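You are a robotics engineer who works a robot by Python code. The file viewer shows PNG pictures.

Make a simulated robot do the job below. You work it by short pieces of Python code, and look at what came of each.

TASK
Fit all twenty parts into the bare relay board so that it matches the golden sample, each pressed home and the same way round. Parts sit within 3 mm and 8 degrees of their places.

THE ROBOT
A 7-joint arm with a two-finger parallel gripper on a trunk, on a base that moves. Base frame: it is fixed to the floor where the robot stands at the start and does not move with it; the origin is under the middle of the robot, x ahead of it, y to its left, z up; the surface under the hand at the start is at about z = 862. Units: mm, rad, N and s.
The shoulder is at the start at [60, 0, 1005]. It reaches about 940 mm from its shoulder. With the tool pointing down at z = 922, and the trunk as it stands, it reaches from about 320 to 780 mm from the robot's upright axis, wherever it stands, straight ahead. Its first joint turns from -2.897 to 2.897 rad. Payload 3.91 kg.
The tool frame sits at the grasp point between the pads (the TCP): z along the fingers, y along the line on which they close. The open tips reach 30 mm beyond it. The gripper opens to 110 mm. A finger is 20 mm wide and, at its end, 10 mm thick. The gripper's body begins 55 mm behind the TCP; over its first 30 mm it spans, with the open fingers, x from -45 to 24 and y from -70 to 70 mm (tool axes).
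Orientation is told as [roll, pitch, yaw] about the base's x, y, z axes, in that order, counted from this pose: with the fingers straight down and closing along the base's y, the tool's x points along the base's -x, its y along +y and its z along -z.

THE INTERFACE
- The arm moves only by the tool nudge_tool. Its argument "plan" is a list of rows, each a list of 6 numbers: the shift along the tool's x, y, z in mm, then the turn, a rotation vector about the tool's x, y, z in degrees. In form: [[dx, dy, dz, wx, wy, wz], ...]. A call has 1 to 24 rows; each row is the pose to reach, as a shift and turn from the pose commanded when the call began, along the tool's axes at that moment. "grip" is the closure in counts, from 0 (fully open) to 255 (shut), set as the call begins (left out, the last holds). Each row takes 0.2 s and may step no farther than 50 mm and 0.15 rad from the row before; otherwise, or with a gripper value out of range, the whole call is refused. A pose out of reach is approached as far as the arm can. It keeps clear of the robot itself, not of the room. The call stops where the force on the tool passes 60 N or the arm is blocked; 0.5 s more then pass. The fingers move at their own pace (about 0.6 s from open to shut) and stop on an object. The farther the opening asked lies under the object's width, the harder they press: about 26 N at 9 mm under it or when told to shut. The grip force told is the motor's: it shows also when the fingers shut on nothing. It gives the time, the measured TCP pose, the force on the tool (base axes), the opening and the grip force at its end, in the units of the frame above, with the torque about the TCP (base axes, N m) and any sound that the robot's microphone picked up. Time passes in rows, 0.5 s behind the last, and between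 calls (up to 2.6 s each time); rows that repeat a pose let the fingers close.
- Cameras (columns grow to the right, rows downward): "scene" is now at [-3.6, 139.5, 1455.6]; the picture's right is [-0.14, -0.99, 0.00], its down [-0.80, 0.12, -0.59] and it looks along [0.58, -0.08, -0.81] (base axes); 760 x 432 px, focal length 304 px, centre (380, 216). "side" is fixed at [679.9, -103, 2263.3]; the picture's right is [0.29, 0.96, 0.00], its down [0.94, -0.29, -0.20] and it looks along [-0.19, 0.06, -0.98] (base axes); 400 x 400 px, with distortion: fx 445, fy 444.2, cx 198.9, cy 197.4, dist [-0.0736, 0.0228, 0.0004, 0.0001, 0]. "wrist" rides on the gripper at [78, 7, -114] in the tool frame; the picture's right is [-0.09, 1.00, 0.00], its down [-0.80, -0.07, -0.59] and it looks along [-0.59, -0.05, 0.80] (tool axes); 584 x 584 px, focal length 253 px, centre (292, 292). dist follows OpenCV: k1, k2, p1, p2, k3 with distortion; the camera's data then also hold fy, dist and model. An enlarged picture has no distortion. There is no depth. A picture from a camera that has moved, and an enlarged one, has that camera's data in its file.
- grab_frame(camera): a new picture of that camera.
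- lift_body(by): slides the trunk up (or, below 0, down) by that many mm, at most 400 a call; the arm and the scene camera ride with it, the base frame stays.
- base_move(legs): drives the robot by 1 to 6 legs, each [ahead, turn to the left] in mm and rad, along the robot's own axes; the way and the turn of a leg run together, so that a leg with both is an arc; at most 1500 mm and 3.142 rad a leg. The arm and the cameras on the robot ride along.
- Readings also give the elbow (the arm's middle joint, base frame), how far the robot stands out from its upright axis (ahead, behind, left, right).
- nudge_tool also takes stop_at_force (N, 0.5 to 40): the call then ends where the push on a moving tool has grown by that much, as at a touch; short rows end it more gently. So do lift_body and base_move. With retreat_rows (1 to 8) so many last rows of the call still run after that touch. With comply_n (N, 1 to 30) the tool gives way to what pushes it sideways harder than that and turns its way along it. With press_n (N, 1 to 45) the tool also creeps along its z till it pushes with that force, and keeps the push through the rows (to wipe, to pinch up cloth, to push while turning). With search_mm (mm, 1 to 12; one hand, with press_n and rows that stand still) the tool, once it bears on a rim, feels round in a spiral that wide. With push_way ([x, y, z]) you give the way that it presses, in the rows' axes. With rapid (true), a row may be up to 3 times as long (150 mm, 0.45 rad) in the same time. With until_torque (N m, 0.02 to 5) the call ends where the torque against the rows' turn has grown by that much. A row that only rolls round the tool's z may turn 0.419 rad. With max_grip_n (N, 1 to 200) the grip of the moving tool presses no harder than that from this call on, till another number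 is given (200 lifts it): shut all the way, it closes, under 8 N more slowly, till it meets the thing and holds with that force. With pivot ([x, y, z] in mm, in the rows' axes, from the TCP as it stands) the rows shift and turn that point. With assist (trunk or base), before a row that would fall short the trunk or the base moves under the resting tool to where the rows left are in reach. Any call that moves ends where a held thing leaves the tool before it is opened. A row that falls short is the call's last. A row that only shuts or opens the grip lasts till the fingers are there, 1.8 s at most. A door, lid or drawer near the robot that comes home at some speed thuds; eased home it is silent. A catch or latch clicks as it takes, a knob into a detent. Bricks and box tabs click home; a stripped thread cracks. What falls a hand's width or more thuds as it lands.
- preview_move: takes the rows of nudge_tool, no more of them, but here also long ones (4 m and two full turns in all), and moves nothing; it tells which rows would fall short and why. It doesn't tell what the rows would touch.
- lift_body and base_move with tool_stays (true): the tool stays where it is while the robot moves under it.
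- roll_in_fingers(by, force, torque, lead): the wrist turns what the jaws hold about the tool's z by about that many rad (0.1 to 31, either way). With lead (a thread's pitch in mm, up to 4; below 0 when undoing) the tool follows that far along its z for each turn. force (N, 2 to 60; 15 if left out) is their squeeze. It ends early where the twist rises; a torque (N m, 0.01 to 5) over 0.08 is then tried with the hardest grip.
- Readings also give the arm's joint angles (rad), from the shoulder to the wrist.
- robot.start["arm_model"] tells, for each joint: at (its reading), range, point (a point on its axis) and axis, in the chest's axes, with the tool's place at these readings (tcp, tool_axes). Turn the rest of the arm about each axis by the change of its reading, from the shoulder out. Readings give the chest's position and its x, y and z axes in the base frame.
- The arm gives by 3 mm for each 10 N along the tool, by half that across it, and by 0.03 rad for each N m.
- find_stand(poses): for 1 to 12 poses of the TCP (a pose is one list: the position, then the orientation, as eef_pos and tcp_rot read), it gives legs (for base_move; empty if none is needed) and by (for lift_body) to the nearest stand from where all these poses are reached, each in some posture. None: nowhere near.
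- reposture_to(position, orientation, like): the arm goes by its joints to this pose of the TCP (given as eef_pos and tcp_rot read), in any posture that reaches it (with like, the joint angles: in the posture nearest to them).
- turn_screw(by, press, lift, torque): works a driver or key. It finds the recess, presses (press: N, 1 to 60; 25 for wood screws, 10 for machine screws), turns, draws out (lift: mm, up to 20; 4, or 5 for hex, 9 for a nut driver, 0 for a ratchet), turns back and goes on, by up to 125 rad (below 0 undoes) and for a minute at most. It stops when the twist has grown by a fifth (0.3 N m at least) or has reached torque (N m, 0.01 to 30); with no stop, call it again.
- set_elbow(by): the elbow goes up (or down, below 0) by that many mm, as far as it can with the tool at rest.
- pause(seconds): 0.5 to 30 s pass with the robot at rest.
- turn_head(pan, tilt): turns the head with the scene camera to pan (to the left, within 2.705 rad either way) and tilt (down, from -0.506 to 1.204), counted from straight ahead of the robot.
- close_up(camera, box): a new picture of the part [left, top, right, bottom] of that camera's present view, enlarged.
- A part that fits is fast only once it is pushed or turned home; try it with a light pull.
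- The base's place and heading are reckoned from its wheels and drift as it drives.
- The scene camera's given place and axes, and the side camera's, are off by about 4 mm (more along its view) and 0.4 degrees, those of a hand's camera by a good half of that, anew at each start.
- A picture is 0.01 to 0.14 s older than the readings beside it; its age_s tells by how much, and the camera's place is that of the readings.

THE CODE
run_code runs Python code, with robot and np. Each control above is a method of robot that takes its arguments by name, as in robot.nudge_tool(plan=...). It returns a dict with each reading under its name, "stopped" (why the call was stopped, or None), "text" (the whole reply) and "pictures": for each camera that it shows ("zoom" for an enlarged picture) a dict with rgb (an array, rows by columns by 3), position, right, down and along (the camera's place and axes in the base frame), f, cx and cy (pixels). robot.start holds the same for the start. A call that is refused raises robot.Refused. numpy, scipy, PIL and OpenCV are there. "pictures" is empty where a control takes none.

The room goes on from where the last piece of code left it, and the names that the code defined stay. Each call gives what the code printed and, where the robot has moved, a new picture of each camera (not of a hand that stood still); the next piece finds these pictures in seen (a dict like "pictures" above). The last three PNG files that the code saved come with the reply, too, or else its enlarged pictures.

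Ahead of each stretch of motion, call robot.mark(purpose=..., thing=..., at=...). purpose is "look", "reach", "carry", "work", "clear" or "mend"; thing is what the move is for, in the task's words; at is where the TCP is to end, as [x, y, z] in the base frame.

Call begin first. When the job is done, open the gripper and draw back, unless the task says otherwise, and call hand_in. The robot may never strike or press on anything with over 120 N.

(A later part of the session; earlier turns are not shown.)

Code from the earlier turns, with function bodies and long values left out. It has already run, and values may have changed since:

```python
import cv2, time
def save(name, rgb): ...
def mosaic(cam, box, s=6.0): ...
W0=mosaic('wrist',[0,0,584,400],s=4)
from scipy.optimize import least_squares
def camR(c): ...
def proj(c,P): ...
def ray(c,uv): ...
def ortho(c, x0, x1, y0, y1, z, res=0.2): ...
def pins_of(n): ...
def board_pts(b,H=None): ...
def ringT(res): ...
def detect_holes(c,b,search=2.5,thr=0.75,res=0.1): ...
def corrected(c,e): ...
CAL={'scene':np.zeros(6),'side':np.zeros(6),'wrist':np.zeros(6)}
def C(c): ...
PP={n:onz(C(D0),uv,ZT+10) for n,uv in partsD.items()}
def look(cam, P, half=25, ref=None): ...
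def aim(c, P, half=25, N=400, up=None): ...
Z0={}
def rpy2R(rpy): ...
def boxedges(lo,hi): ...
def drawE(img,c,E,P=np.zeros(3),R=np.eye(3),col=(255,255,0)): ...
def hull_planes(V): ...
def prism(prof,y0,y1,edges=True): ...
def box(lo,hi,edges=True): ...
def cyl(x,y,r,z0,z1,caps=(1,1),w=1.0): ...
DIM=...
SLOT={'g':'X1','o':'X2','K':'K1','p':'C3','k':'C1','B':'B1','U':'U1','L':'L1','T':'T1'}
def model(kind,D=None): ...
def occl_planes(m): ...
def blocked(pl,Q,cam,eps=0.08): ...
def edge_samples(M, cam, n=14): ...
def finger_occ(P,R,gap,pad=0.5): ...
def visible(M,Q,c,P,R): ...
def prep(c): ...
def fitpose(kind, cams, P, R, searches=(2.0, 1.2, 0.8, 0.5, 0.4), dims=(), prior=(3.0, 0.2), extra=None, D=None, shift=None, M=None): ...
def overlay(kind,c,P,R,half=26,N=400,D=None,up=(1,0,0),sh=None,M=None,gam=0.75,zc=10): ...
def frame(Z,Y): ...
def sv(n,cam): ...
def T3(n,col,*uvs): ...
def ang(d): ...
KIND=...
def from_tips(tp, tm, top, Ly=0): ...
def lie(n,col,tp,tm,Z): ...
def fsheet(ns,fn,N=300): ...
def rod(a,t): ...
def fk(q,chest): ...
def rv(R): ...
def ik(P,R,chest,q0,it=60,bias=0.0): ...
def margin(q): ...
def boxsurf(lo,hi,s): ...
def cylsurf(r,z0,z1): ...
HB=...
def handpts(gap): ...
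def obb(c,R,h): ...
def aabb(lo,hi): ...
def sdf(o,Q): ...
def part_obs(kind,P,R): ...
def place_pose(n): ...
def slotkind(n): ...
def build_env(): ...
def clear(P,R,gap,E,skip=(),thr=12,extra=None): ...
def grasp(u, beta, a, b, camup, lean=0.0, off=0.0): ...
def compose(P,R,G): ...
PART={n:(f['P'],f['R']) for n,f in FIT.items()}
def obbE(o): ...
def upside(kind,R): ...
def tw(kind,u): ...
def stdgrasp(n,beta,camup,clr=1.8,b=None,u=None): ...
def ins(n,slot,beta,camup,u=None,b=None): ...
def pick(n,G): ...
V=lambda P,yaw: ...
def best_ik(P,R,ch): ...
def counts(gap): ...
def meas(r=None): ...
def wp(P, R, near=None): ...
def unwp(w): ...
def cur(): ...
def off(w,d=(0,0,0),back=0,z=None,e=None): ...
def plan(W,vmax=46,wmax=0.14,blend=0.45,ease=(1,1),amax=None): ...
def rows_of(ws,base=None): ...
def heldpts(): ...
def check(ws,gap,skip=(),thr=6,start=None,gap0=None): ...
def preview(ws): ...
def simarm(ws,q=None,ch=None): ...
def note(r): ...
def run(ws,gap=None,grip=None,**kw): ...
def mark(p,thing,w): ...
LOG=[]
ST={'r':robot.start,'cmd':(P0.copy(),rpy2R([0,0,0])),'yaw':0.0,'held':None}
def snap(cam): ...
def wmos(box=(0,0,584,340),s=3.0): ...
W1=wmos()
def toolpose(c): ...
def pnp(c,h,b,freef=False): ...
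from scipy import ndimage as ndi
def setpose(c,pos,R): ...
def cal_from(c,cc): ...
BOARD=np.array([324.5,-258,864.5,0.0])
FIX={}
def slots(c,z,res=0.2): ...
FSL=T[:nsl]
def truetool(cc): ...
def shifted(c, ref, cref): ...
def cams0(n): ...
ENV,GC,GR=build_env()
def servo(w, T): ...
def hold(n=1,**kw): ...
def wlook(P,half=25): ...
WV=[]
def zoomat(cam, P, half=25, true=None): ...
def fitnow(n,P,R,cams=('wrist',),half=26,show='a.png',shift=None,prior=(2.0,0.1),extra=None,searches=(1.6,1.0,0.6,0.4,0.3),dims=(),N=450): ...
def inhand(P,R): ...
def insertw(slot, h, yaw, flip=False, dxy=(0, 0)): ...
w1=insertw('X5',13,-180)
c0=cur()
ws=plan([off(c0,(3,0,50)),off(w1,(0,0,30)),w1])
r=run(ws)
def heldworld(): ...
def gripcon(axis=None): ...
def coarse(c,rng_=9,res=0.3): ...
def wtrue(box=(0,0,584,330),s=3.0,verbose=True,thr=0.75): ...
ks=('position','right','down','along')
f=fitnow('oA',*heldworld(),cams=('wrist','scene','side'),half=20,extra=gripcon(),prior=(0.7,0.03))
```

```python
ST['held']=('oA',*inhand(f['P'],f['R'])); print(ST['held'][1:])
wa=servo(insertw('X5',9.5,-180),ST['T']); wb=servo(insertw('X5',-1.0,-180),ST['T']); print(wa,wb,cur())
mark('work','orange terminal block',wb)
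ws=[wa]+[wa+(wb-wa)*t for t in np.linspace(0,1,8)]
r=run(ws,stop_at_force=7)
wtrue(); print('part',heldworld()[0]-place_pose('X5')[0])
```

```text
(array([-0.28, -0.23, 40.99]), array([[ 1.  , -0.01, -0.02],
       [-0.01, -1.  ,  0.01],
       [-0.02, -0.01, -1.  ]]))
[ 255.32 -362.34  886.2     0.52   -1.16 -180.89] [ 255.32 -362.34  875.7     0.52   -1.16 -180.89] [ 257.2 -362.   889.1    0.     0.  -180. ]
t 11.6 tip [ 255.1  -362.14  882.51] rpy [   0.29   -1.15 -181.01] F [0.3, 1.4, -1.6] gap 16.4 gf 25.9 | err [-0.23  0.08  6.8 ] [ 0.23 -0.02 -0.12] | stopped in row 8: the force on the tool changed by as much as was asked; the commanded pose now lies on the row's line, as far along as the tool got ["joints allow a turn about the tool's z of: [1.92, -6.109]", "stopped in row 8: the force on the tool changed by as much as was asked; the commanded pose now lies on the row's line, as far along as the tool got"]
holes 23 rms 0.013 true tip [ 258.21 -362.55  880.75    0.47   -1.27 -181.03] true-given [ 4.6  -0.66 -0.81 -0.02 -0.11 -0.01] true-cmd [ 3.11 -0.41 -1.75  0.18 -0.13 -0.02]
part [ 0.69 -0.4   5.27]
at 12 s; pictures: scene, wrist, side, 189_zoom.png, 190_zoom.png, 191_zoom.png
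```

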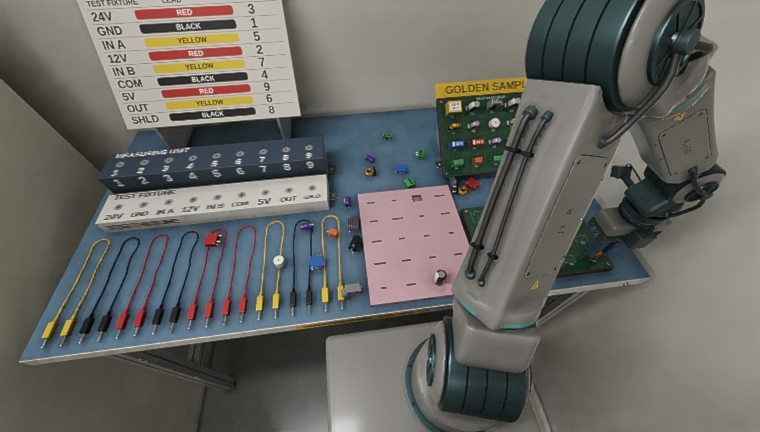

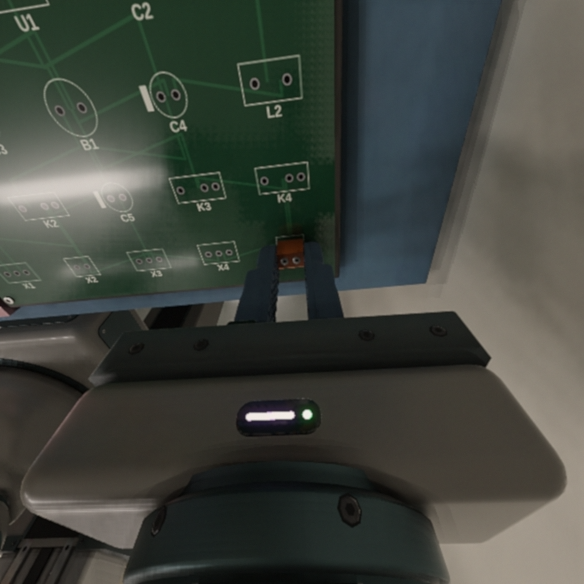

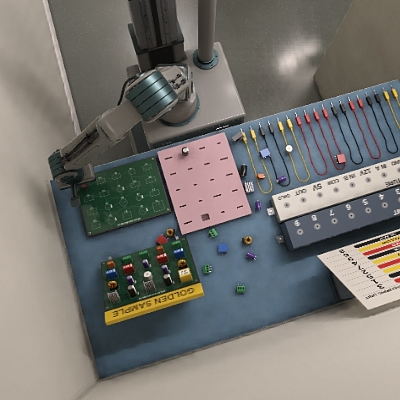

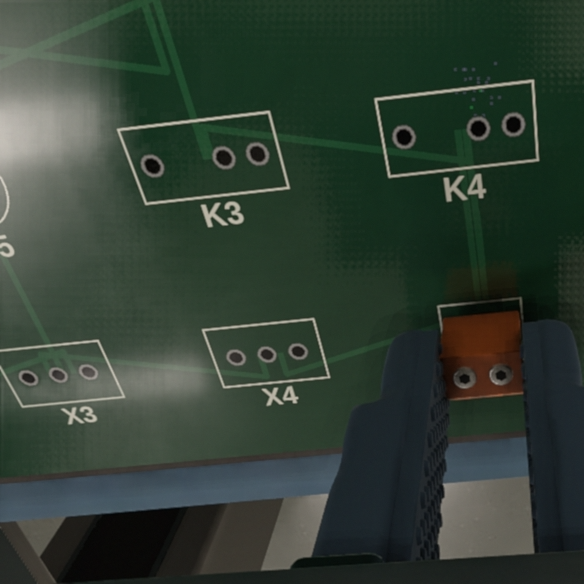

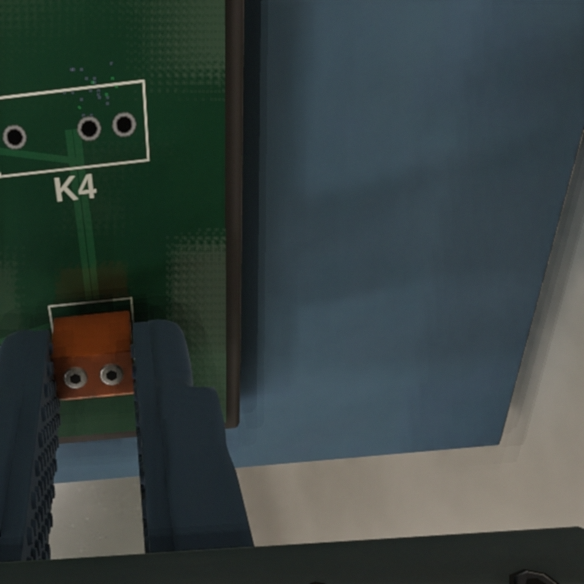

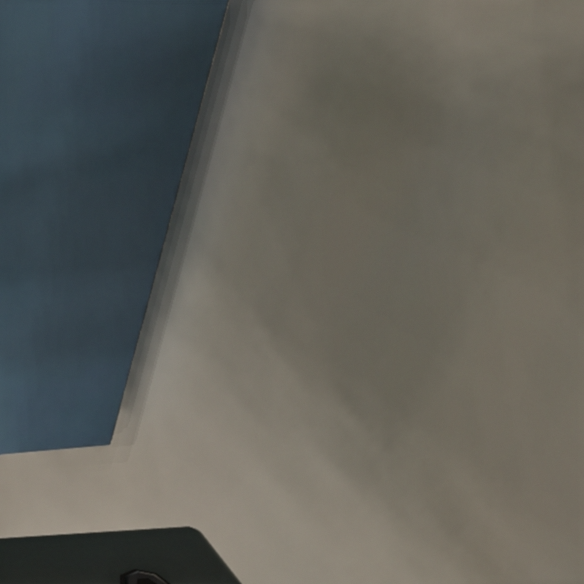

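```python
f=fitnow('oA',*heldworld(),cams=('wrist','scene','side'),half=16,extra=gripcon(),prior=(1.5,0.05),N=550)
print('part',f['P']-place_pose('X5')[0],np.degrees(rv(f['R'])),inhand(f['P'],f['R'])[0])
```

```text
oA P [ 257.76 -362.51  870.05] dP [ 0.07 -0.12  0.28] dR [-0.08  0.33  0.02] med [0.02, 0.05, 0.04] [51, 30, 30] sd [0.19 0.11 0.33 0.36 0.23 0.25] sh [ 0.5   0.15  0.48 -0.25] {}
part [ 0.76 -0.51  5.55] [-0.08  0.29 -0.34] [-0.21 -0.12 40.71]
at 12 s; pictures: a.png
```

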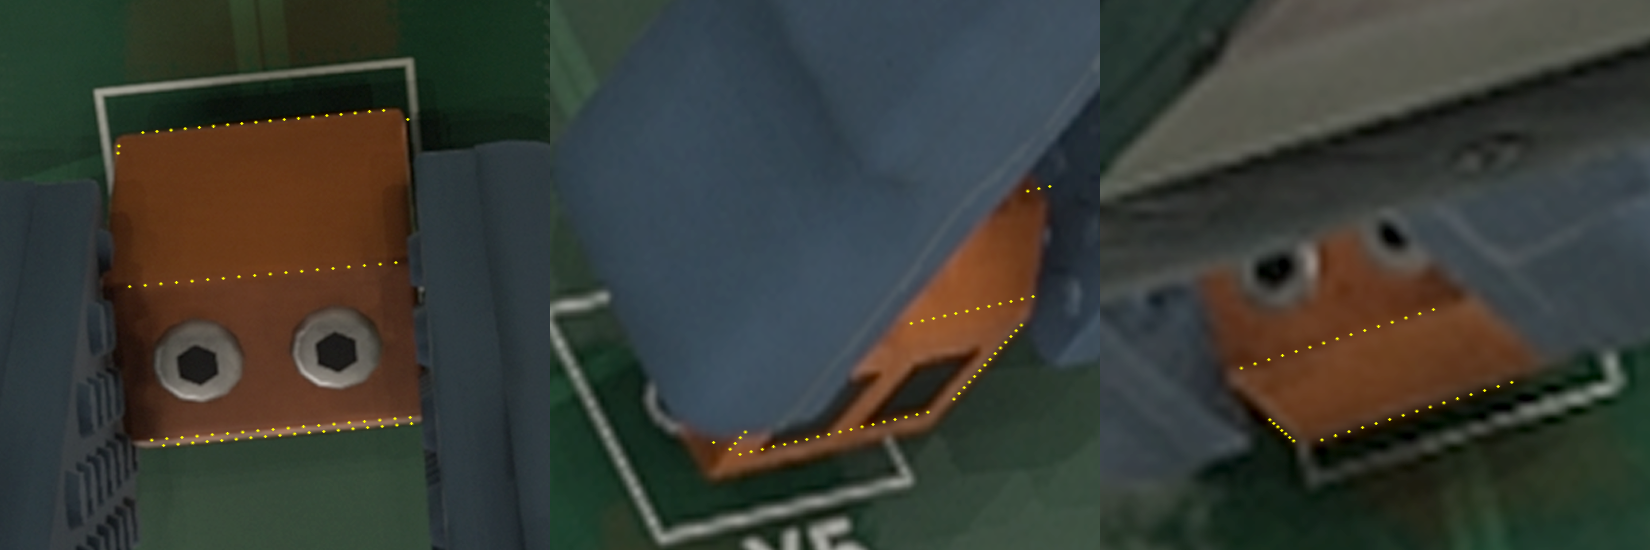

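```python
def rect_face(c,P,R,o,u,v,ur,vr,res=0.05):
    U,V_=np.meshgrid(np.arange(ur[0],ur[1],res)+res/2,np.arange(vr[1],vr[0],-res)-res/2)
    Q=np.array(o,float)+U[...,None]*np.array(u,float)+V_[...,None]*np.array(v,float); uv=(proj(c,P+Q@R.T)-0.5).astype(np.float32)
    im=cv2.remap(c['rgb'],uv[...,0],uv[...,1],cv2.INTER_CUBIC); im=np.clip(255*(im/255.)**0.7,0,255).astype(np.uint8); ov=im.copy()
    for a in np.arange(np.ceil(ur[0]/2)*2,ur[1],2): x=int((a-ur[0])/res); cv2.line(ov,(x,0),(x,9999),(255,255,0),1); cv2.putText(im,'%g'%a,(x+1,12),0,0.4,(255,255,255),1)
    for a in np.arange(np.ceil(vr[0]/2)*2,vr[1],2): y=int((vr[1]-a)/res); cv2.line(ov,(0,y),(9999,y),(255,255,0),1); cv2.putText(im,'%g'%a,(1,y-1),0,0.4,(255,255,255),1)
    return cv2.addWeighted(im,0.8,ov,0.2,0)
cg=shifted(Z0['g1']['wrist'],None,FIX['W0']); co=shifted(Z0['oA']['wrist'],None,FIX['W0'])
ims=[rect_face(cg,*PART['g1'],(-6.85,0,0),(0,1,0),(0,0,1),(-15,15),(-3,21)),rect_face(co,*PART['oA'],(0,0,19.1),(0,1,0),(1,0,0),(-12,12),(-12,12)),rect_face(f['cams'][0],f['P'],f['R'],(0,0,19.1),(0,1,0),(1,0,0),(-12,12),(-12,12))]
save('a.png',np.hstack(ims))
```

```text
at 12 s; pictures: a.png
```

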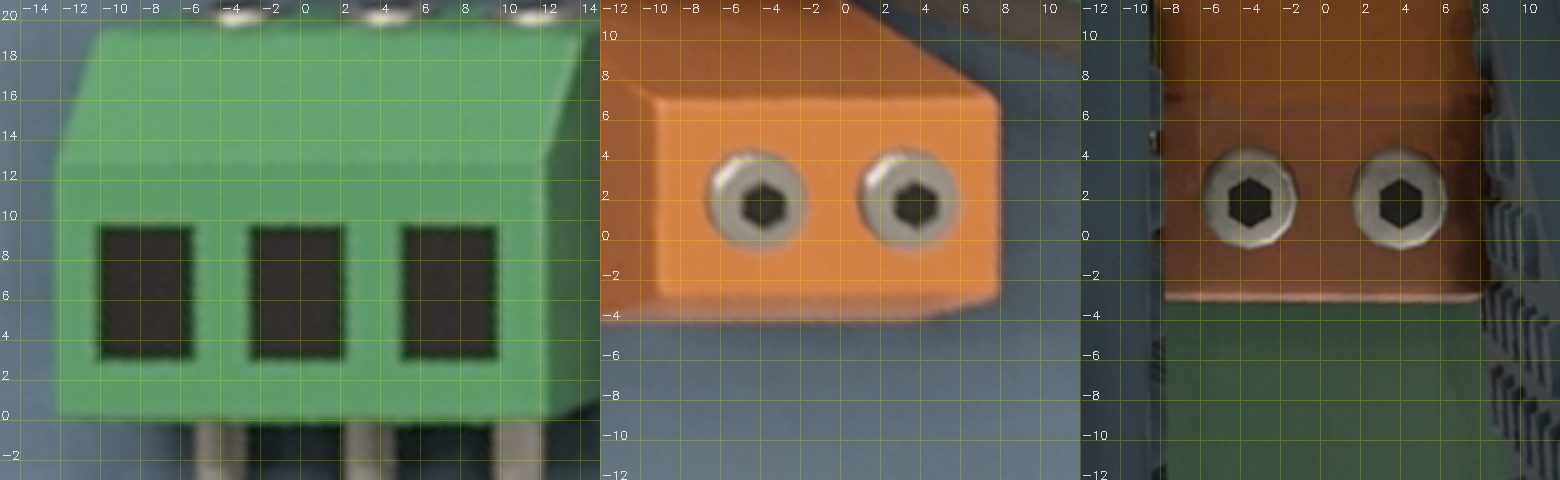

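```python
_model0=model
def flat(V,w=1.0): return dict(t='poly',V=np.array(V,float),E=[(i,(i+1)%len(V)) for i in range(len(V))],flat=True)
def model(kind,D=None):
    D=D or DIM[kind]; M=_model0(kind,D)
    if kind in'go':
        for x,y in pins_of(SLOT[kind]):
            X=-D['d']/2-0.15; M.append(flat([(X,y-2.45,3),(X,y+2.45,3),(X,y+2.45,9.7),(X,y-2.45,9.7)]))
            M.append(dict(t='ring',x=2.0,y=y,r=2.4,z=D['h']+0.3))
    return M
src=open('/workdir/vis.py').read()
src=src.replace("    if m['t']=='poly': return hull_planes(m['V'])","    if m.get('flat'): return None\n    if m['t']=='poly': return hull_planes(m['V'])")
src=src.replace("        elif m['t']=='pin':","        elif m['t']=='ring':\n            A=np.linspace(0,2*np.pi,n+4,endpoint=False); Q.append(np.stack([m['x']+m['r']*np.cos(A),m['y']+m['r']*np.sin(A),0*A+m['z']],1)); T.append(np.stack([-np.sin(A),np.cos(A),0*A],1)); W.append(np.full(len(A),0.8))\n        elif m['t']=='pin':")
open('/workdir/vis.py','w').write(src)
_m=model; _D=DIM; exec(src); model=_m; DIM=_D
cs=f['cams']; P,R=f['P']+[-0.3,0,-0.8],f['R']
f=fitpose('o',cs,P,R,searches=(1.2,0.8,0.5,0.3),prior=(1.5,0.05),shift=[1e-3,0.25,0.25],extra=gripcon())
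print('part',f['P']-place_pose('X5')[0],np.degrees(rv(f['R'])),inhand(f['P'],f['R'])[0],f['sh'],f['med'],f['sd'])
save('a.png',np.hstack([overlay('o',c,f['P'],f['R'],half=16,N=500,up=None,sh=s) for c,s in zip(cs,f['sh'])]))
```

```text
part [ 0.15 -0.3   4.49] [-0.25  0.16 -0.14] [-0.8  -0.33 41.78] [[-0.    0.  ]
 [-0.08  0.27]
 [ 0.16  0.15]] [0.05, 0.08, 0.05] [0.13 0.06 0.21 0.3  0.2  0.22]
at 12 s; pictures: a.png
```

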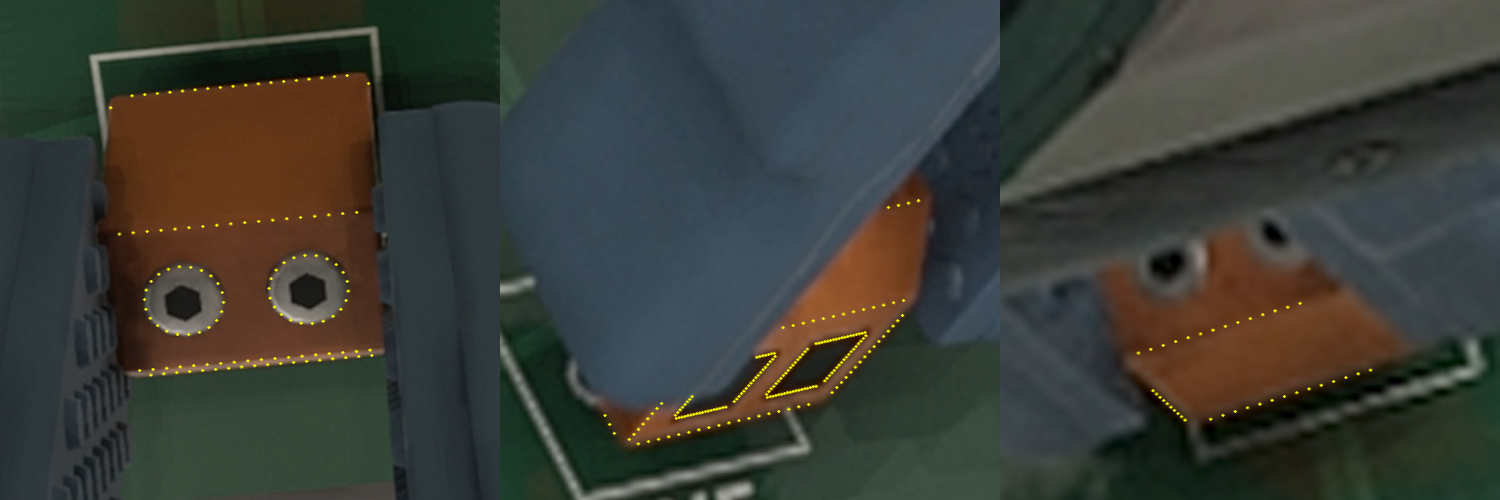

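```python
ST['held']=('oA',*inhand(f['P'],f['R']))
r=run([cur()]*5,press_n=20)
wtrue()
f=fitnow('oA',*heldworld(),cams=('wrist','scene','side'),half=16,extra=gripcon(),prior=(2,0.05),N=450,shift=[1e-3,.25,.25])
print('part',f['P']-place_pose('X5')[0],np.degrees(rv(f['R'])),inhand(f['P'],f['R'])[0])
```

```text
t 12.8 tip [ 253.97 -362.69  876.  ] rpy [   0.57   -0.8  -181.01] F [2.1, 2.6, 18.0] gap 16.4 gf 26.0 | err [-1.3 -0.4 -6.5] [-0.29 -0.34  0.  ] | None ['mean force: [2.17, 1.53, 11.35]', "joints allow a turn about the tool's z of: [1.92, -6.109]", 'heard: snap']
holes 22 rms 0.013 true tip [ 258.06 -362.55  876.25    0.59   -0.86 -180.98] true-given [ 4.46 -0.93 -0.47 -0.13 -0.06 -0.05] true-cmd [ 4.09  0.14  0.25  0.01 -0.05  0.03]
oA P [ 257.12 -362.31  864.46] dP [ 0.02  0.02 -0.02] dR [ 0.13 -0.22 -0.13] med [0.04, 0.09, 0.04] [86, 134, 29] sd [0.12 0.06 0.22 0.28 0.2  0.22] sh [-0.06  0.2  -0.07 -0.01] {}
part [ 0.12 -0.31 -0.04] [-0.26 -0.47 -0.23] [-0.77 -0.34 41.8 ]
at 13 s; pictures: scene, wrist, side, a.png
```

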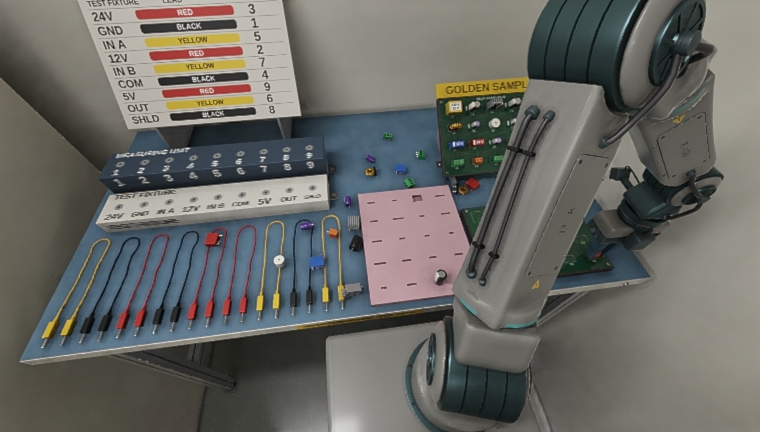

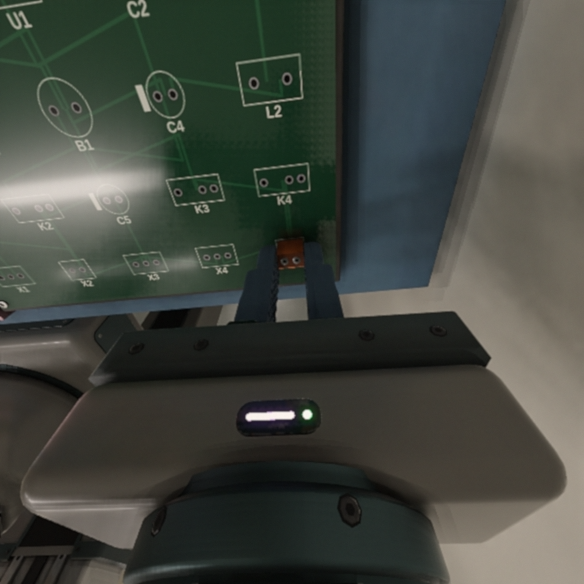

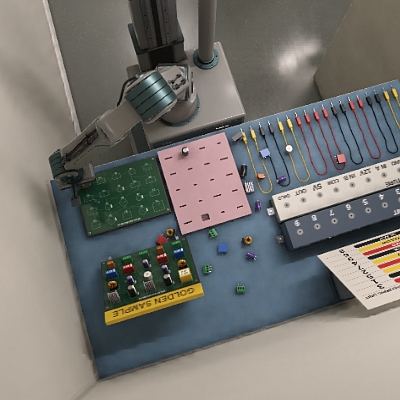

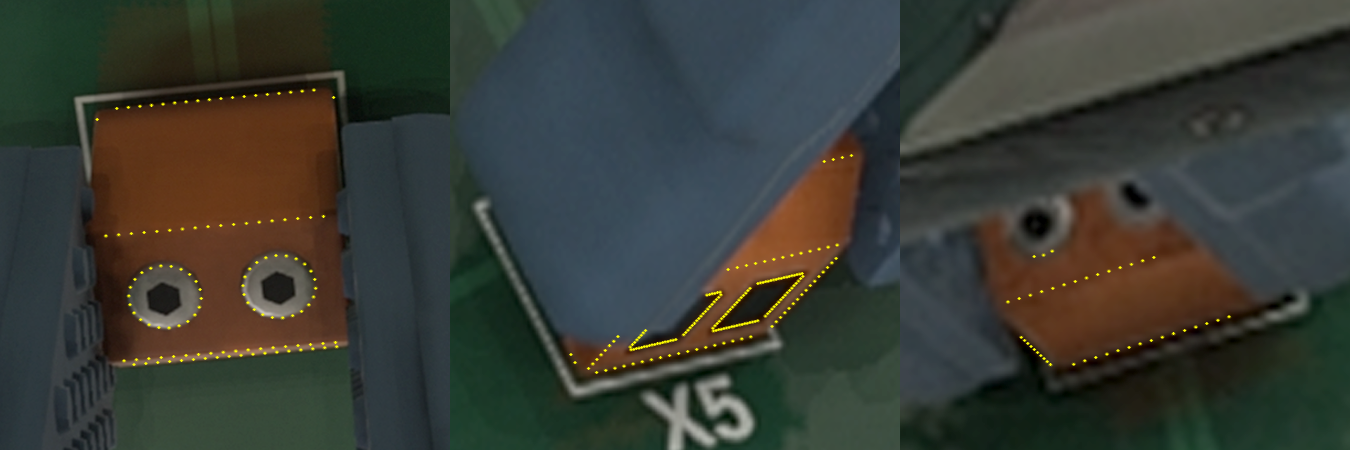

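```python
DONE={}
def done(slot):
    n=ST['held'][0]; DONE[slot]=n; ST['held']=None; ENV[slot]=part_obs(slotkind(slot),*place_pose(slot))[:-1]
done('X5')
def ulean(n,lam):
    u=upside(KIND[n],PART[n][1]); return rod((0,0,1),np.radians(lam))@u
for lam in(-8,0,5,8,12):
    for beta in(40,45):
        G,u,w=stdgrasp('pB',beta,1,u=ulean('pB',lam),clr=2.3); P,R=compose(*PART['pB'],G); P2,R2=compose(*place_pose('C4'),G)
        print(lam,beta,wp(P,R),clear(P,R,w+6,ENV,skip=('pB',),thr=10),wp(P2,R2),clear(P2,R2,w+6,ENV,thr=8))
def biasfit():
    A=[];b=[]
    for v in WV:
        Tn=truetool(corrected(v['nom'],CAL['wrist'])); Tt=truetool(v['true']); A.append(np.c_[np.eye(3),Tn[1]]); b.append(Tt[0]+30*Tt[1][:,2]-Tn[0]-30*Tn[1][:,2])
    A_=np.vstack(A+[np.eye(6)*0.25]); x=np.linalg.lstsq(A_,np.r_[np.concatenate(b),np.zeros(6)],rcond=None)[0]
    return x,np.array([bb-a@x for a,bb in zip(A,b)])
print(biasfit())
```

```text
-8 40 [483.08 153.43 857.85 -11.8   47.16 -15.66] {'body/fix': -10.7, 'wrist/fix': 8.1, 'fing/table': -0.9, 'fing/foam': 4.8} [ 344.91 -309.69  875.5    -0.    -40.     -8.49] {'fing/board': 4.6}
-8 45 [483.09 153.35 857.26 -10.83  42.26 -14.28] {'body/fix': -11.0, 'fing/table': -0.9, 'fing/foam': 4.7} [ 345.5  -309.78  875.5    -0.    -45.     -8.49] {'fing/board': 3.9}
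0 40 [483.04 153.14 857.87  -0.    47.79  -6.64] {'body/fix': -3.0, 'fing/table': 2.0, 'fing/foam': 3.4} [ 344.89 -309.98  875.5     0.    -40.     -0.49] {'fing/board': 4.6}
0 45 [483.07 153.14 857.28  -0.    42.79  -6.64] {'body/fix': -2.7, 'fing/table': 2.0, 'fing/foam': 4.2} [ 345.48 -309.99  875.5     0.    -45.     -0.49] {'fing/board': 3.9}
5 40 [483.02 152.96 857.86   7.41  47.54  -0.97] {'body/fix': 0.8, 'fing/table': 0.2, 'fing/foam': 1.2} [ 344.9  -310.17  875.5     0.    -40.      4.51] {'fing/board': 4.6}
5 45 [483.05 153.01 857.27   6.79  42.58  -1.84] {'body/fix': 1.0, 'fing/table': 0.2, 'fing/foam': 2.5} [ 345.48 -310.12  875.5    -0.    -45.      4.51] {'fing/board': 3.9}
8 40 [483.01 152.85 857.85  11.8   47.16   2.38] {'body/fix': 3.2, 'fing/table': -0.9, 'fing/foam': -0.1} [ 344.91 -310.28  875.5     0.    -40.      7.51] {'fing/board': 4.6}
8 45 [483.04 152.93 857.26  10.83  42.26   1.  ] {'body/fix': 3.6, 'fing/table': -0.9, 'fing/foam': 1.2} [ 345.49 -310.2   875.5     0.    -45.      7.51] {'fing/board': 3.9}
12 40 [482.99 152.71 857.82  17.53  46.38   6.71] {'body/fix': 6.5, 'fing/table': -2.2, 'fing/foam': -0.6} [ 344.93 -310.42  875.5     0.    -40.     11.51] {'fing/board': 4.6}
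12 45 [483.03 152.83 857.25  16.13  41.6    4.7 ] {'body/fix': 7.4, 'fing/table': -2.2, 'fing/foam': -0.6} [ 345.51 -310.3   875.5     0.    -45.     11.51] {'fing/board': 3.9}
(array([ 2.45, -0.2 ,  0.08,  2.25,  0.19,  0.22]), array([[ 0.07,  0.7 , -0.15],
       [-0.91, -1.3 ,  0.7 ],
       [ 0.73,  0.61, -0.05],
       [ 0.59,  0.71,  0.44],
       [-0.09, -0.23, -0.63],
       [-0.23, -0.5 , -0.3 ]]))
at 13 s; pictures: none, as the robot has not moved
```

```python
cS,cD,cW=FIX['S0'],FIX['D0'],FIX['W0']
Pm=np.array([560,200,900.]); vs=[aim(c,Pm,110,650,up=(1,0,0)) for c in(cD,cS,cW)]
ims=[]
for v in vs:
    im=np.clip(255*(v['rgb']/255.)**0.7,0,255).astype(np.uint8)
    for o in ENV['fix'][:2]: drawE(im,v,obbE(o))
    ims.append(im)
save('a.png',np.hstack(ims))
c=C(seen['wrist']|{'name':'wrist'}); T=truetool(c)
for uv in[(90,378),(491,360),(125,332),(456,312),(22,492),(568,468)]:
    d=T[1].T@ray(c,uv); o=T[1].T@(c['position']-T[0]); print(uv,'at x=24:',o+d*(24-o[0])/d[0],'at x=20:',o+d*(20-o[0])/d[0])
```

```text
(90, 378) at x=24: [ 24.   -52.42 -75.15] at x=20: [ 20.   -56.83 -72.13]
(491, 360) at x=24: [ 24.    52.34 -75.97] at x=20: [ 20.    55.58 -73.  ]
(125, 332) at x=24: [ 24.   -52.18 -57.75] at x=20: [ 20.   -56.57 -53.45]
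(456, 312) at x=24: [ 24.    52.98 -57.95] at x=20: [ 20.    56.27 -53.67]
(22, 492) at x=24: [  24.    -48.85 -100.53] at x=20: [ 20.   -52.99 -99.36]
(568, 468) at x=24: [ 24.    51.23 -99.11] at x=20: [ 20.    54.4  -97.83]
at 13 s; pictures: a.png
```

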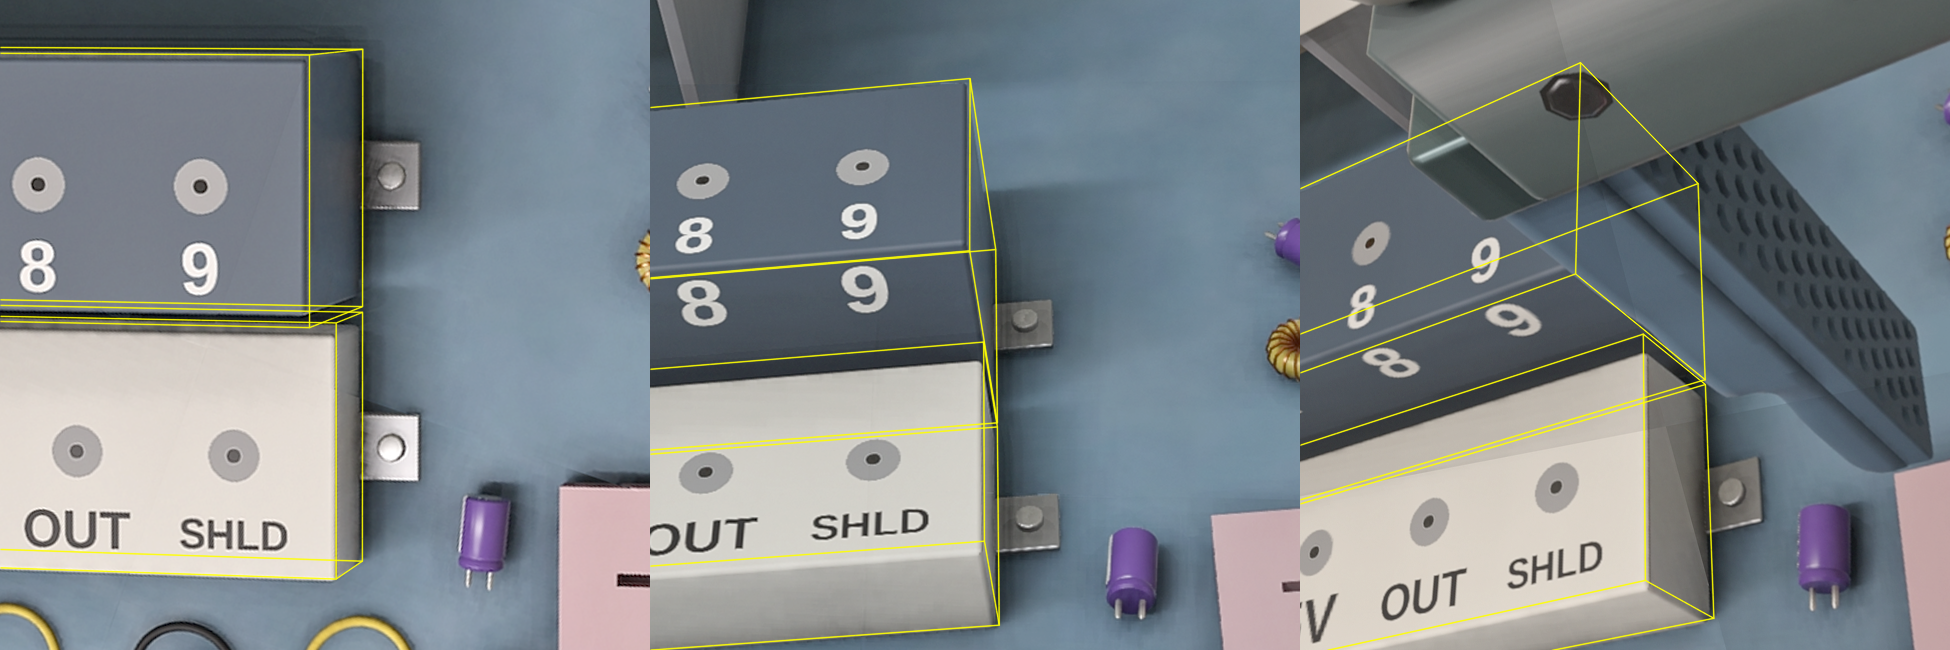

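```python
HB['body']=np.vstack([boxsurf((-23,-56,-102),(23,56,-55),5),boxsurf((-45,-17,-102),(-24,17,-62),5)])
_F=np.vstack([boxsurf((-10,0,0),(10,10,30),2.0),boxsurf((-10,0,-55),(10,14.5,0),3.0),boxsurf((-13,0,-80),(13,16,-42),5)])
ENV['fix']=[aabb((471,199.3,848),(558,720,886)),aabb((562,199.3,848),(652,720,931.5)),aabb((685,245,848),(853,720,1400))]
def yawed(w,d): w=w.copy(); w[5]+=d; return w
for lam,dy in((0,-4),(2,-3),(3,-3),(2,-4)):
    G,u,w=stdgrasp('pB',45,1,u=ulean('pB',lam),clr=2.8,b=11); wg=yawed(wp(*compose(*PART['pB'],G),near=0),dy); print(lam,dy,wg,clear(*unwp(wg),w+6,ENV,skip=('pB',),thr=10))
G,u,w=stdgrasp('pB',45,1,u=ulean('pB',2),clr=2.8,b=11); wg=yawed(wp(*compose(*PART['pB'],G),near=0),-3.5)
mark('clear','orange terminal block',off(cur(),(0,0,50)))
r=hold(1,gap=24); ST['cmd']=meas()
c0=cur(); pre=off(wg,(0,0,24))
ws=plan([off(c0,(0,0,70)),off(pre,(-25,-15,75)),pre]); print(len(ws),check(ws,24,skip=('X5',)),simarm(ws)); print(preview(ws))
save('a.png',np.zeros((8,8,3)))
```

```text
0 -4 [483.05 153.14 857.78  -0.    42.79 -10.64] {'body/fix': 4.1, 'fing/table': 2.5, 'fing/foam': 3.3}
2 -3 [483.04 153.07 857.78   2.72  42.76  -7.72] {'body/fix': 4.6, 'fing/table': 1.8, 'fing/foam': 3.3}
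3 -3 [483.03 153.04 857.78   4.08  42.72  -6.76] {'body/fix': 5.5, 'fing/table': 1.4, 'fing/foam': 3.2}
2 -4 [483.04 153.07 857.78   2.72  42.76  -8.72] {'body/fix': 5.9, 'fing/table': 1.8, 'fing/foam': 3.1}
t 14.2 tip [ 253.91 -362.84  876.1 ] rpy [   0.29   -0.74 -181.01] F [0.6, -0.7, 0.4] gap 24.2 gf 0.2 | err [-0.1 -0.3  0.1] [ 0.29 -0.06 -0.  ] | None ['mean force: [0.33, 0.21, 0.0]', "joints allow a turn about the tool's z of: [1.92, -6.109]"]
27 {'body/fix': (5.7, 26)} ((0.28, 9, 4), array([-0.34,  0.8 , -0.22,  1.47,  0.39,  1.63,  0.16]))
every row is in reach
at 14 s; pictures: scene, wrist, side, a.png
```

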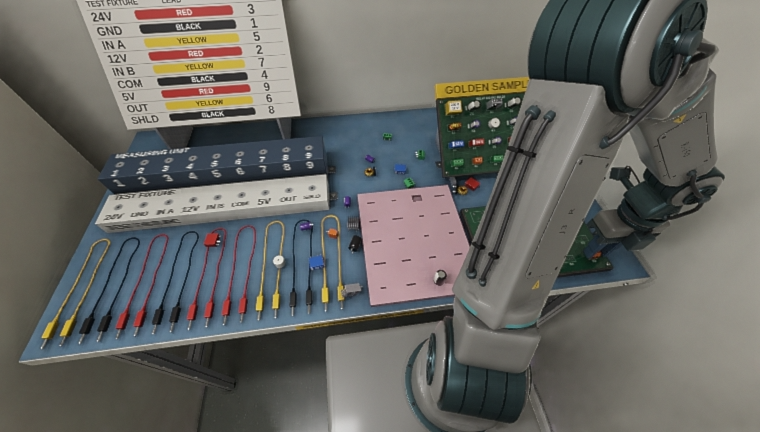

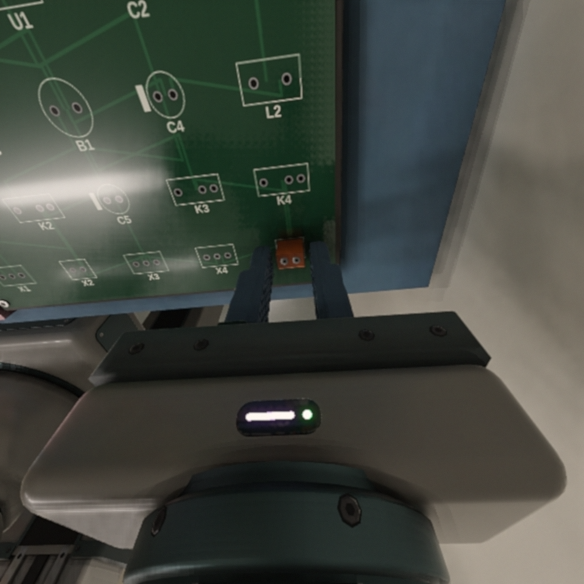

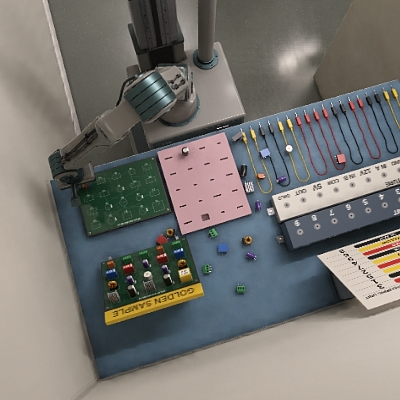

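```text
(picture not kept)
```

```python
BIAS=biasfit()[0]
def tocmd(w):
    w=np.array(w,float); w[:3]-=BIAS[:3]+unwp(w)[1]@BIAS[3:]; return w
def fit24(W,**kw):
    k=1.0
    while True:
        ws=plan(W,vmax=46*k,wmax=0.14*k,**kw)
        if len(ws)<=24: return ws,k>1.0
        k+=0.05
def tiny(): save('z.png',np.zeros((4,4,3)))
mark('reach','purple capacitor',wg)
ws,rp=fit24([off(c0,(0,0,70)),tocmd(off(pre,(-25,-20,75))),tocmd(pre)]); print(len(ws),rp,check(ws,24,skip=('X5',)))
r=run(ws,rapid=rp); print(r['joint angles'])
W=wmos(s=3); save('a.png',W['rgb'])
```

```text
24 True {'body/fix': (5.6, 23)}
t 19.5 tip [481.01 154.54 871.03] rpy [ 2.35 43.14 -8.48] F [0.7, 0.6, -0.1] gap 24.2 gf 0.0 | err [-1.17  1.8  -9.43] [-0.21  0.42 -0.01] | None ["joints allow a turn about the tool's z of: [3.316, -4.363]"]
[-0.342, 0.812, -0.211, 1.477, 0.387, 1.609, 0.166]
at 20 s; pictures: scene, wrist, side, a.png
```

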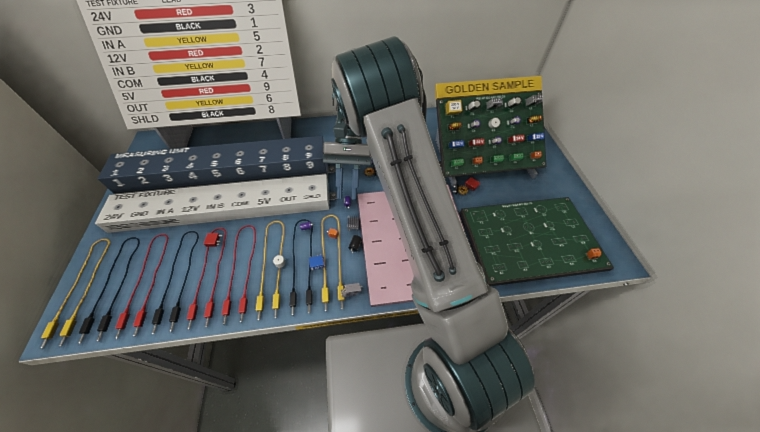

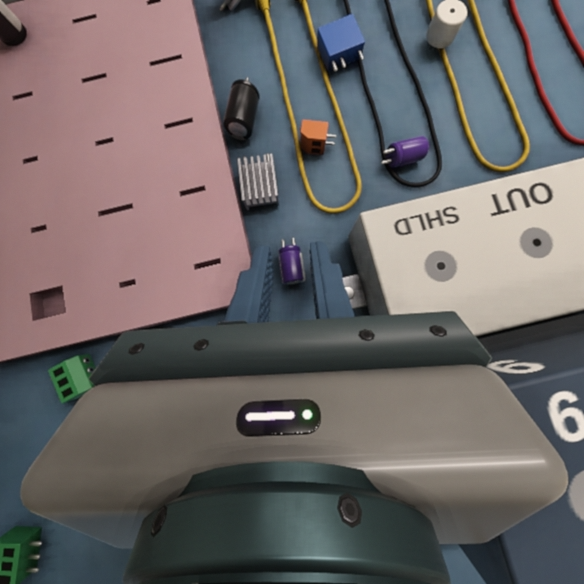

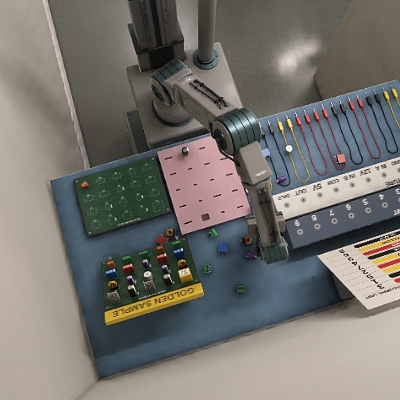

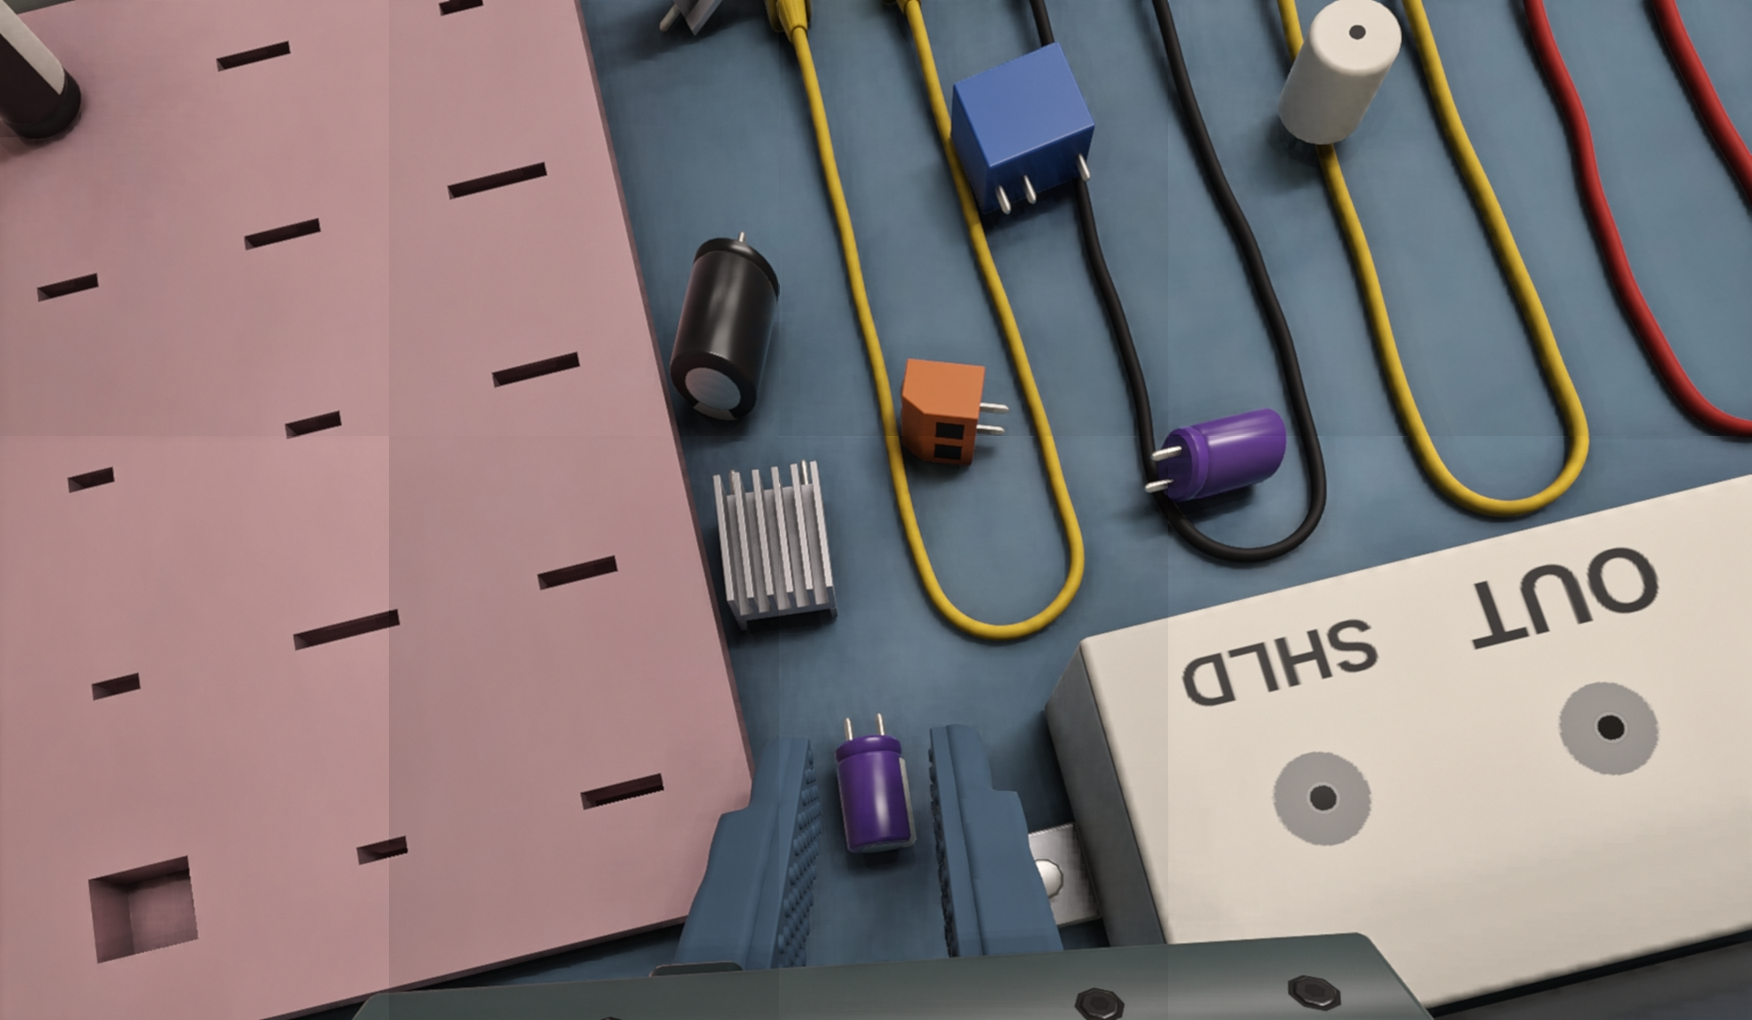

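```python
print(FSL[:,2].mean()); ZF=FSL[:,2].mean()
gi=np.c_[np.round((FSL[:,0]-246)/56),np.round((96-FSL[:,1])/58)]; Af=np.c_[np.ones(len(gi)),gi]; cf=np.linalg.lstsq(Af,FSL[:,:2],rcond=None)[0]; print(cf,np.abs(Af@cf-FSL[:,:2]).max())
FS=np.array([np.r_[np.array([1,i,j])@cf,ZF] for i in range(5) for j in range(4)])
def slots(c,z,res=0.2):
    x0,x1,y0,y1=FS[:,0].min()-20,FS[:,0].max()+25,FS[:,1].min()-26,FS[:,1].max()+24
    o=ortho(c,x0,x1,y0,y1,z,res).astype(np.float32); g=o[...,0]; pink=(o[...,0]>o[...,1]*1.12)&(o[...,0]>o[...,2]*1.08)
    bg=cv2.morphologyEx(g,cv2.MORPH_CLOSE,np.ones((41,41),np.uint8)); m=g<bg*0.72; L,n=ndi.label(m); out=[]
    for i,sl in enumerate(ndi.find_objects(L)):
        hh=(sl[0].stop-sl[0].start)*res; ww=(sl[1].stop-sl[1].start)*res
        if not(3.9<hh<5.3 and 11<ww<28): continue
        s2=(slice(max(sl[0].start-14,0),sl[0].stop+14),slice(max(sl[1].start-14,0),sl[1].stop+14)); mm=L[s2]==i+1
        if mm.sum()*res*res>0.93*4.4*ww and pink[s2][ndi.binary_dilation(mm,iterations=12)&~ndi.binary_dilation(mm,iterations=6)].mean()>0.97:
            r,cc=ndi.center_of_mass(mm); out.append((x1-(r+s2[0].start+.5)*res,y1-(cc+s2[1].start+.5)*res,z))
    return np.array(out).reshape(-1,3)
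def biased(c):
    T=truetool(c); return setpose(c,c['position']+BIAS[:3]+T[1]@BIAS[3:],camR(c))
def locate(c,thr=0.75,sp=1.5,sr=0.003):
    cc=c; h={}; rms=0
    d,sc=coarse(c)
    for it in range(2):
        h=detect_holes(cc,BOARD+(d if it==0 else 0),search=1.6 if it==0 else 0.8,thr=thr) if sc>0.3 else {}
        if len(h)<3: h={}
        B=list(board_pts(BOARD)[list(h)]); uv=[h[i] for i in h]; sg=[0.04]*len(h); ns=0
        for s in slots(cc,FS[0,2]):
            dd=np.linalg.norm(FS-s,axis=1)
            if dd.min()<(10 if it==0 else 1.5): B.append(FS[dd.argmin()]); uv.append(proj(cc,s)); sg.append(0.1); ns+=1
        if len(B)<1: break
        B=np.array(B); uv=np.array(uv); sg=np.array(sg)[:,None]
        def f(p):
            k=corrected(c,p); return np.r_[((proj(k,B)-uv)*np.linalg.norm(B-k['position'],axis=1)[:,None]/c['f']/sg).ravel(),p[:3]/sp,p[3:]/sr]
        s_=least_squares(f,np.zeros(6),x_scale=[1,1,1,.005,.005,.005]); s_=least_squares(f,s_.x,loss='soft_l1',x_scale=[1,1,1,.005,.005,.005]); cc=corrected(c,s_.x); rms=np.sqrt(np.mean(s_.fun[:-6]**2))
    return cc,len(h),ns,rms
def wtrue(box=(0,0,584,330),s=3.0,verbose=True,thr=0.75):
    m=mosaic('wrist',list(box),s); m['name']='wrist'; c=biased(C(m)); cc,nh,ns,rms=locate(c,thr)
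    T=truetool(cc); Tg=truetool(c)
    if nh+ns>=7 and not(WV and np.allclose(WV[-1]['nom']['position'],m['position'])): WV.append(dict(nom={k:m[k] for k in ks},true={k:cc[k] for k in ks},n=nh+ns,cmd=ST['cmd'],q=ST['r']['joint angles']))
    if verbose: print('holes',nh,'slots',ns,'rms %.2f'%rms,'true tip',wp(*T,near=ST['yaw']),'true-expected',(wp(*T,near=ST['yaw'])-wp(*Tg,near=ST['yaw'])),'true-cmd',wp(*T,near=ST['yaw'])-cur())
    ST['T']=T; ST['wc']=cc; return cc
Ra=rpy2R(LOG[-2]['tcp_rot']); Rt=rpy2R(np.radians([0.52,-1.16,-180.89])); ST['cmd']=(meas()[0],Rt@Ra.T@unwp(pre)[1]); print(cur())
cc=wtrue()
HIST={n:cams0.__call__(n) if False else None for n in KIND}
for n in KIND:
    L=[]
    for cam,nm in(('side','D0'),('scene','S0'),('wrist','W0')):
        c=Z0[n][cam]
        if c is None or (n,cam)==('g3','wrist'): continue
        c=aim(shifted(c,None,FIX[nm]),PP[n],34,400 if cam=='wrist' else 260,up=(1,0,0)); c['occ']=finger_occ(*truetool(FIX['W0']),110); c['name']=cam; L.append(c)
    HIST[n]=L
def refit(n,show=None,wsh=0.05):
    P,R=PART[n]; ctr=P+R@[0,0,DIM[KIND[n]].get('h',30)/2-3]; z=zoomat('wrist',ctr,32,ST['wc']); c=aim(z,ctr,30,560); c['name']='wrist'; c['occ']=finger_occ(*ST['T'],ST['r']['finger_gap'])
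    cs=[c]+HIST[n]; f=fitpose(KIND[n],cs,P,R,searches=(1.4,0.9,0.6,0.4),shift=[wsh]+[0.25]*len(HIST[n]))
    print(n,'P',f['P'],'dP',f['P']-P,'dR',np.degrees(rv(f['R']@R.T)),'med',f['med'],'sh',f['sh'].ravel()); PART[n]=(f['P'],f['R']); ENV[n]=part_obs(KIND[n],*PART[n]); f['c']=c
    return overlay(KIND[n],c,f['P'],f['R'],half=24,N=360,up=None,sh=f['sh'][0]),f
ims=[]
for n in('pB','kB','UA','oB','pC'):
    im,f=refit(n); ims.append(im); HIST[n].append(f['c'])
save('a.png',np.hstack(ims))
```

```text
860.0177749300987
[[245.97  96.04]
 [ 56.03   0.  ]
 [  0.01 -58.02]] 0.051753200807581834
[481.   154.49 871.03   2.33  43.14  -8.36]
holes 0 slots 12 rms 0.20 true tip [482.36 154.31 871.42   2.44  43.15  -8.47] true-expected [ 1.21 -0.16 -0.9  -0.01  0.   -0.03] true-cmd [ 1.36 -0.17  0.39  0.11  0.01 -0.11]
pB P [472.33 154.35 855.42] dP [ 0.13 -0.06  0.08] dR [0.1  1.28 0.39] med [0.16, 0.12, 0.19, 0.12] sh [-0.    0.01  0.14  0.16 -0.03  0.02 -0.25 -0.03]
kB P [344.98 150.97 858.12] dP [-0.19  0.14 -1.16] dR [-0.39 -0.84 -0.15] med [0.08, 0.14, 0.09, 0.06] sh [-0.02  0.01  0.01  0.1  -0.29  0.13 -0.36 -0.23]
UA P [402.01 146.34 855.86] dP [-0.09  0.26  0.3 ] dR [-0.32  0.71  0.24] med [0.07, 0.18, 0.19, 0.11] sh [ 0.03 -0.01  0.37  0.01  0.2   0.1   0.36 -0.03]
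oB P [397.53 201.01 856.76] dP [0.05 0.13 0.08] dR [0.09 0.22 0.1 ] med [0.05, 0.11, 0.12, 0.11] sh [ 0.02 -0.    0.21  0.09  0.1   0.14  0.04  0.07]
pC P [424.15 242.78 858.7 ] dP [-0.15 -0.01  0.23] dR [ 0.24 -3.69 -0.35] med [0.13, 0.18, 0.16, 0.13] sh [ 0.01  0.    0.24 -0.07  0.05  0.15 -0.14  0.09]
at 20 s; pictures: a.png
```

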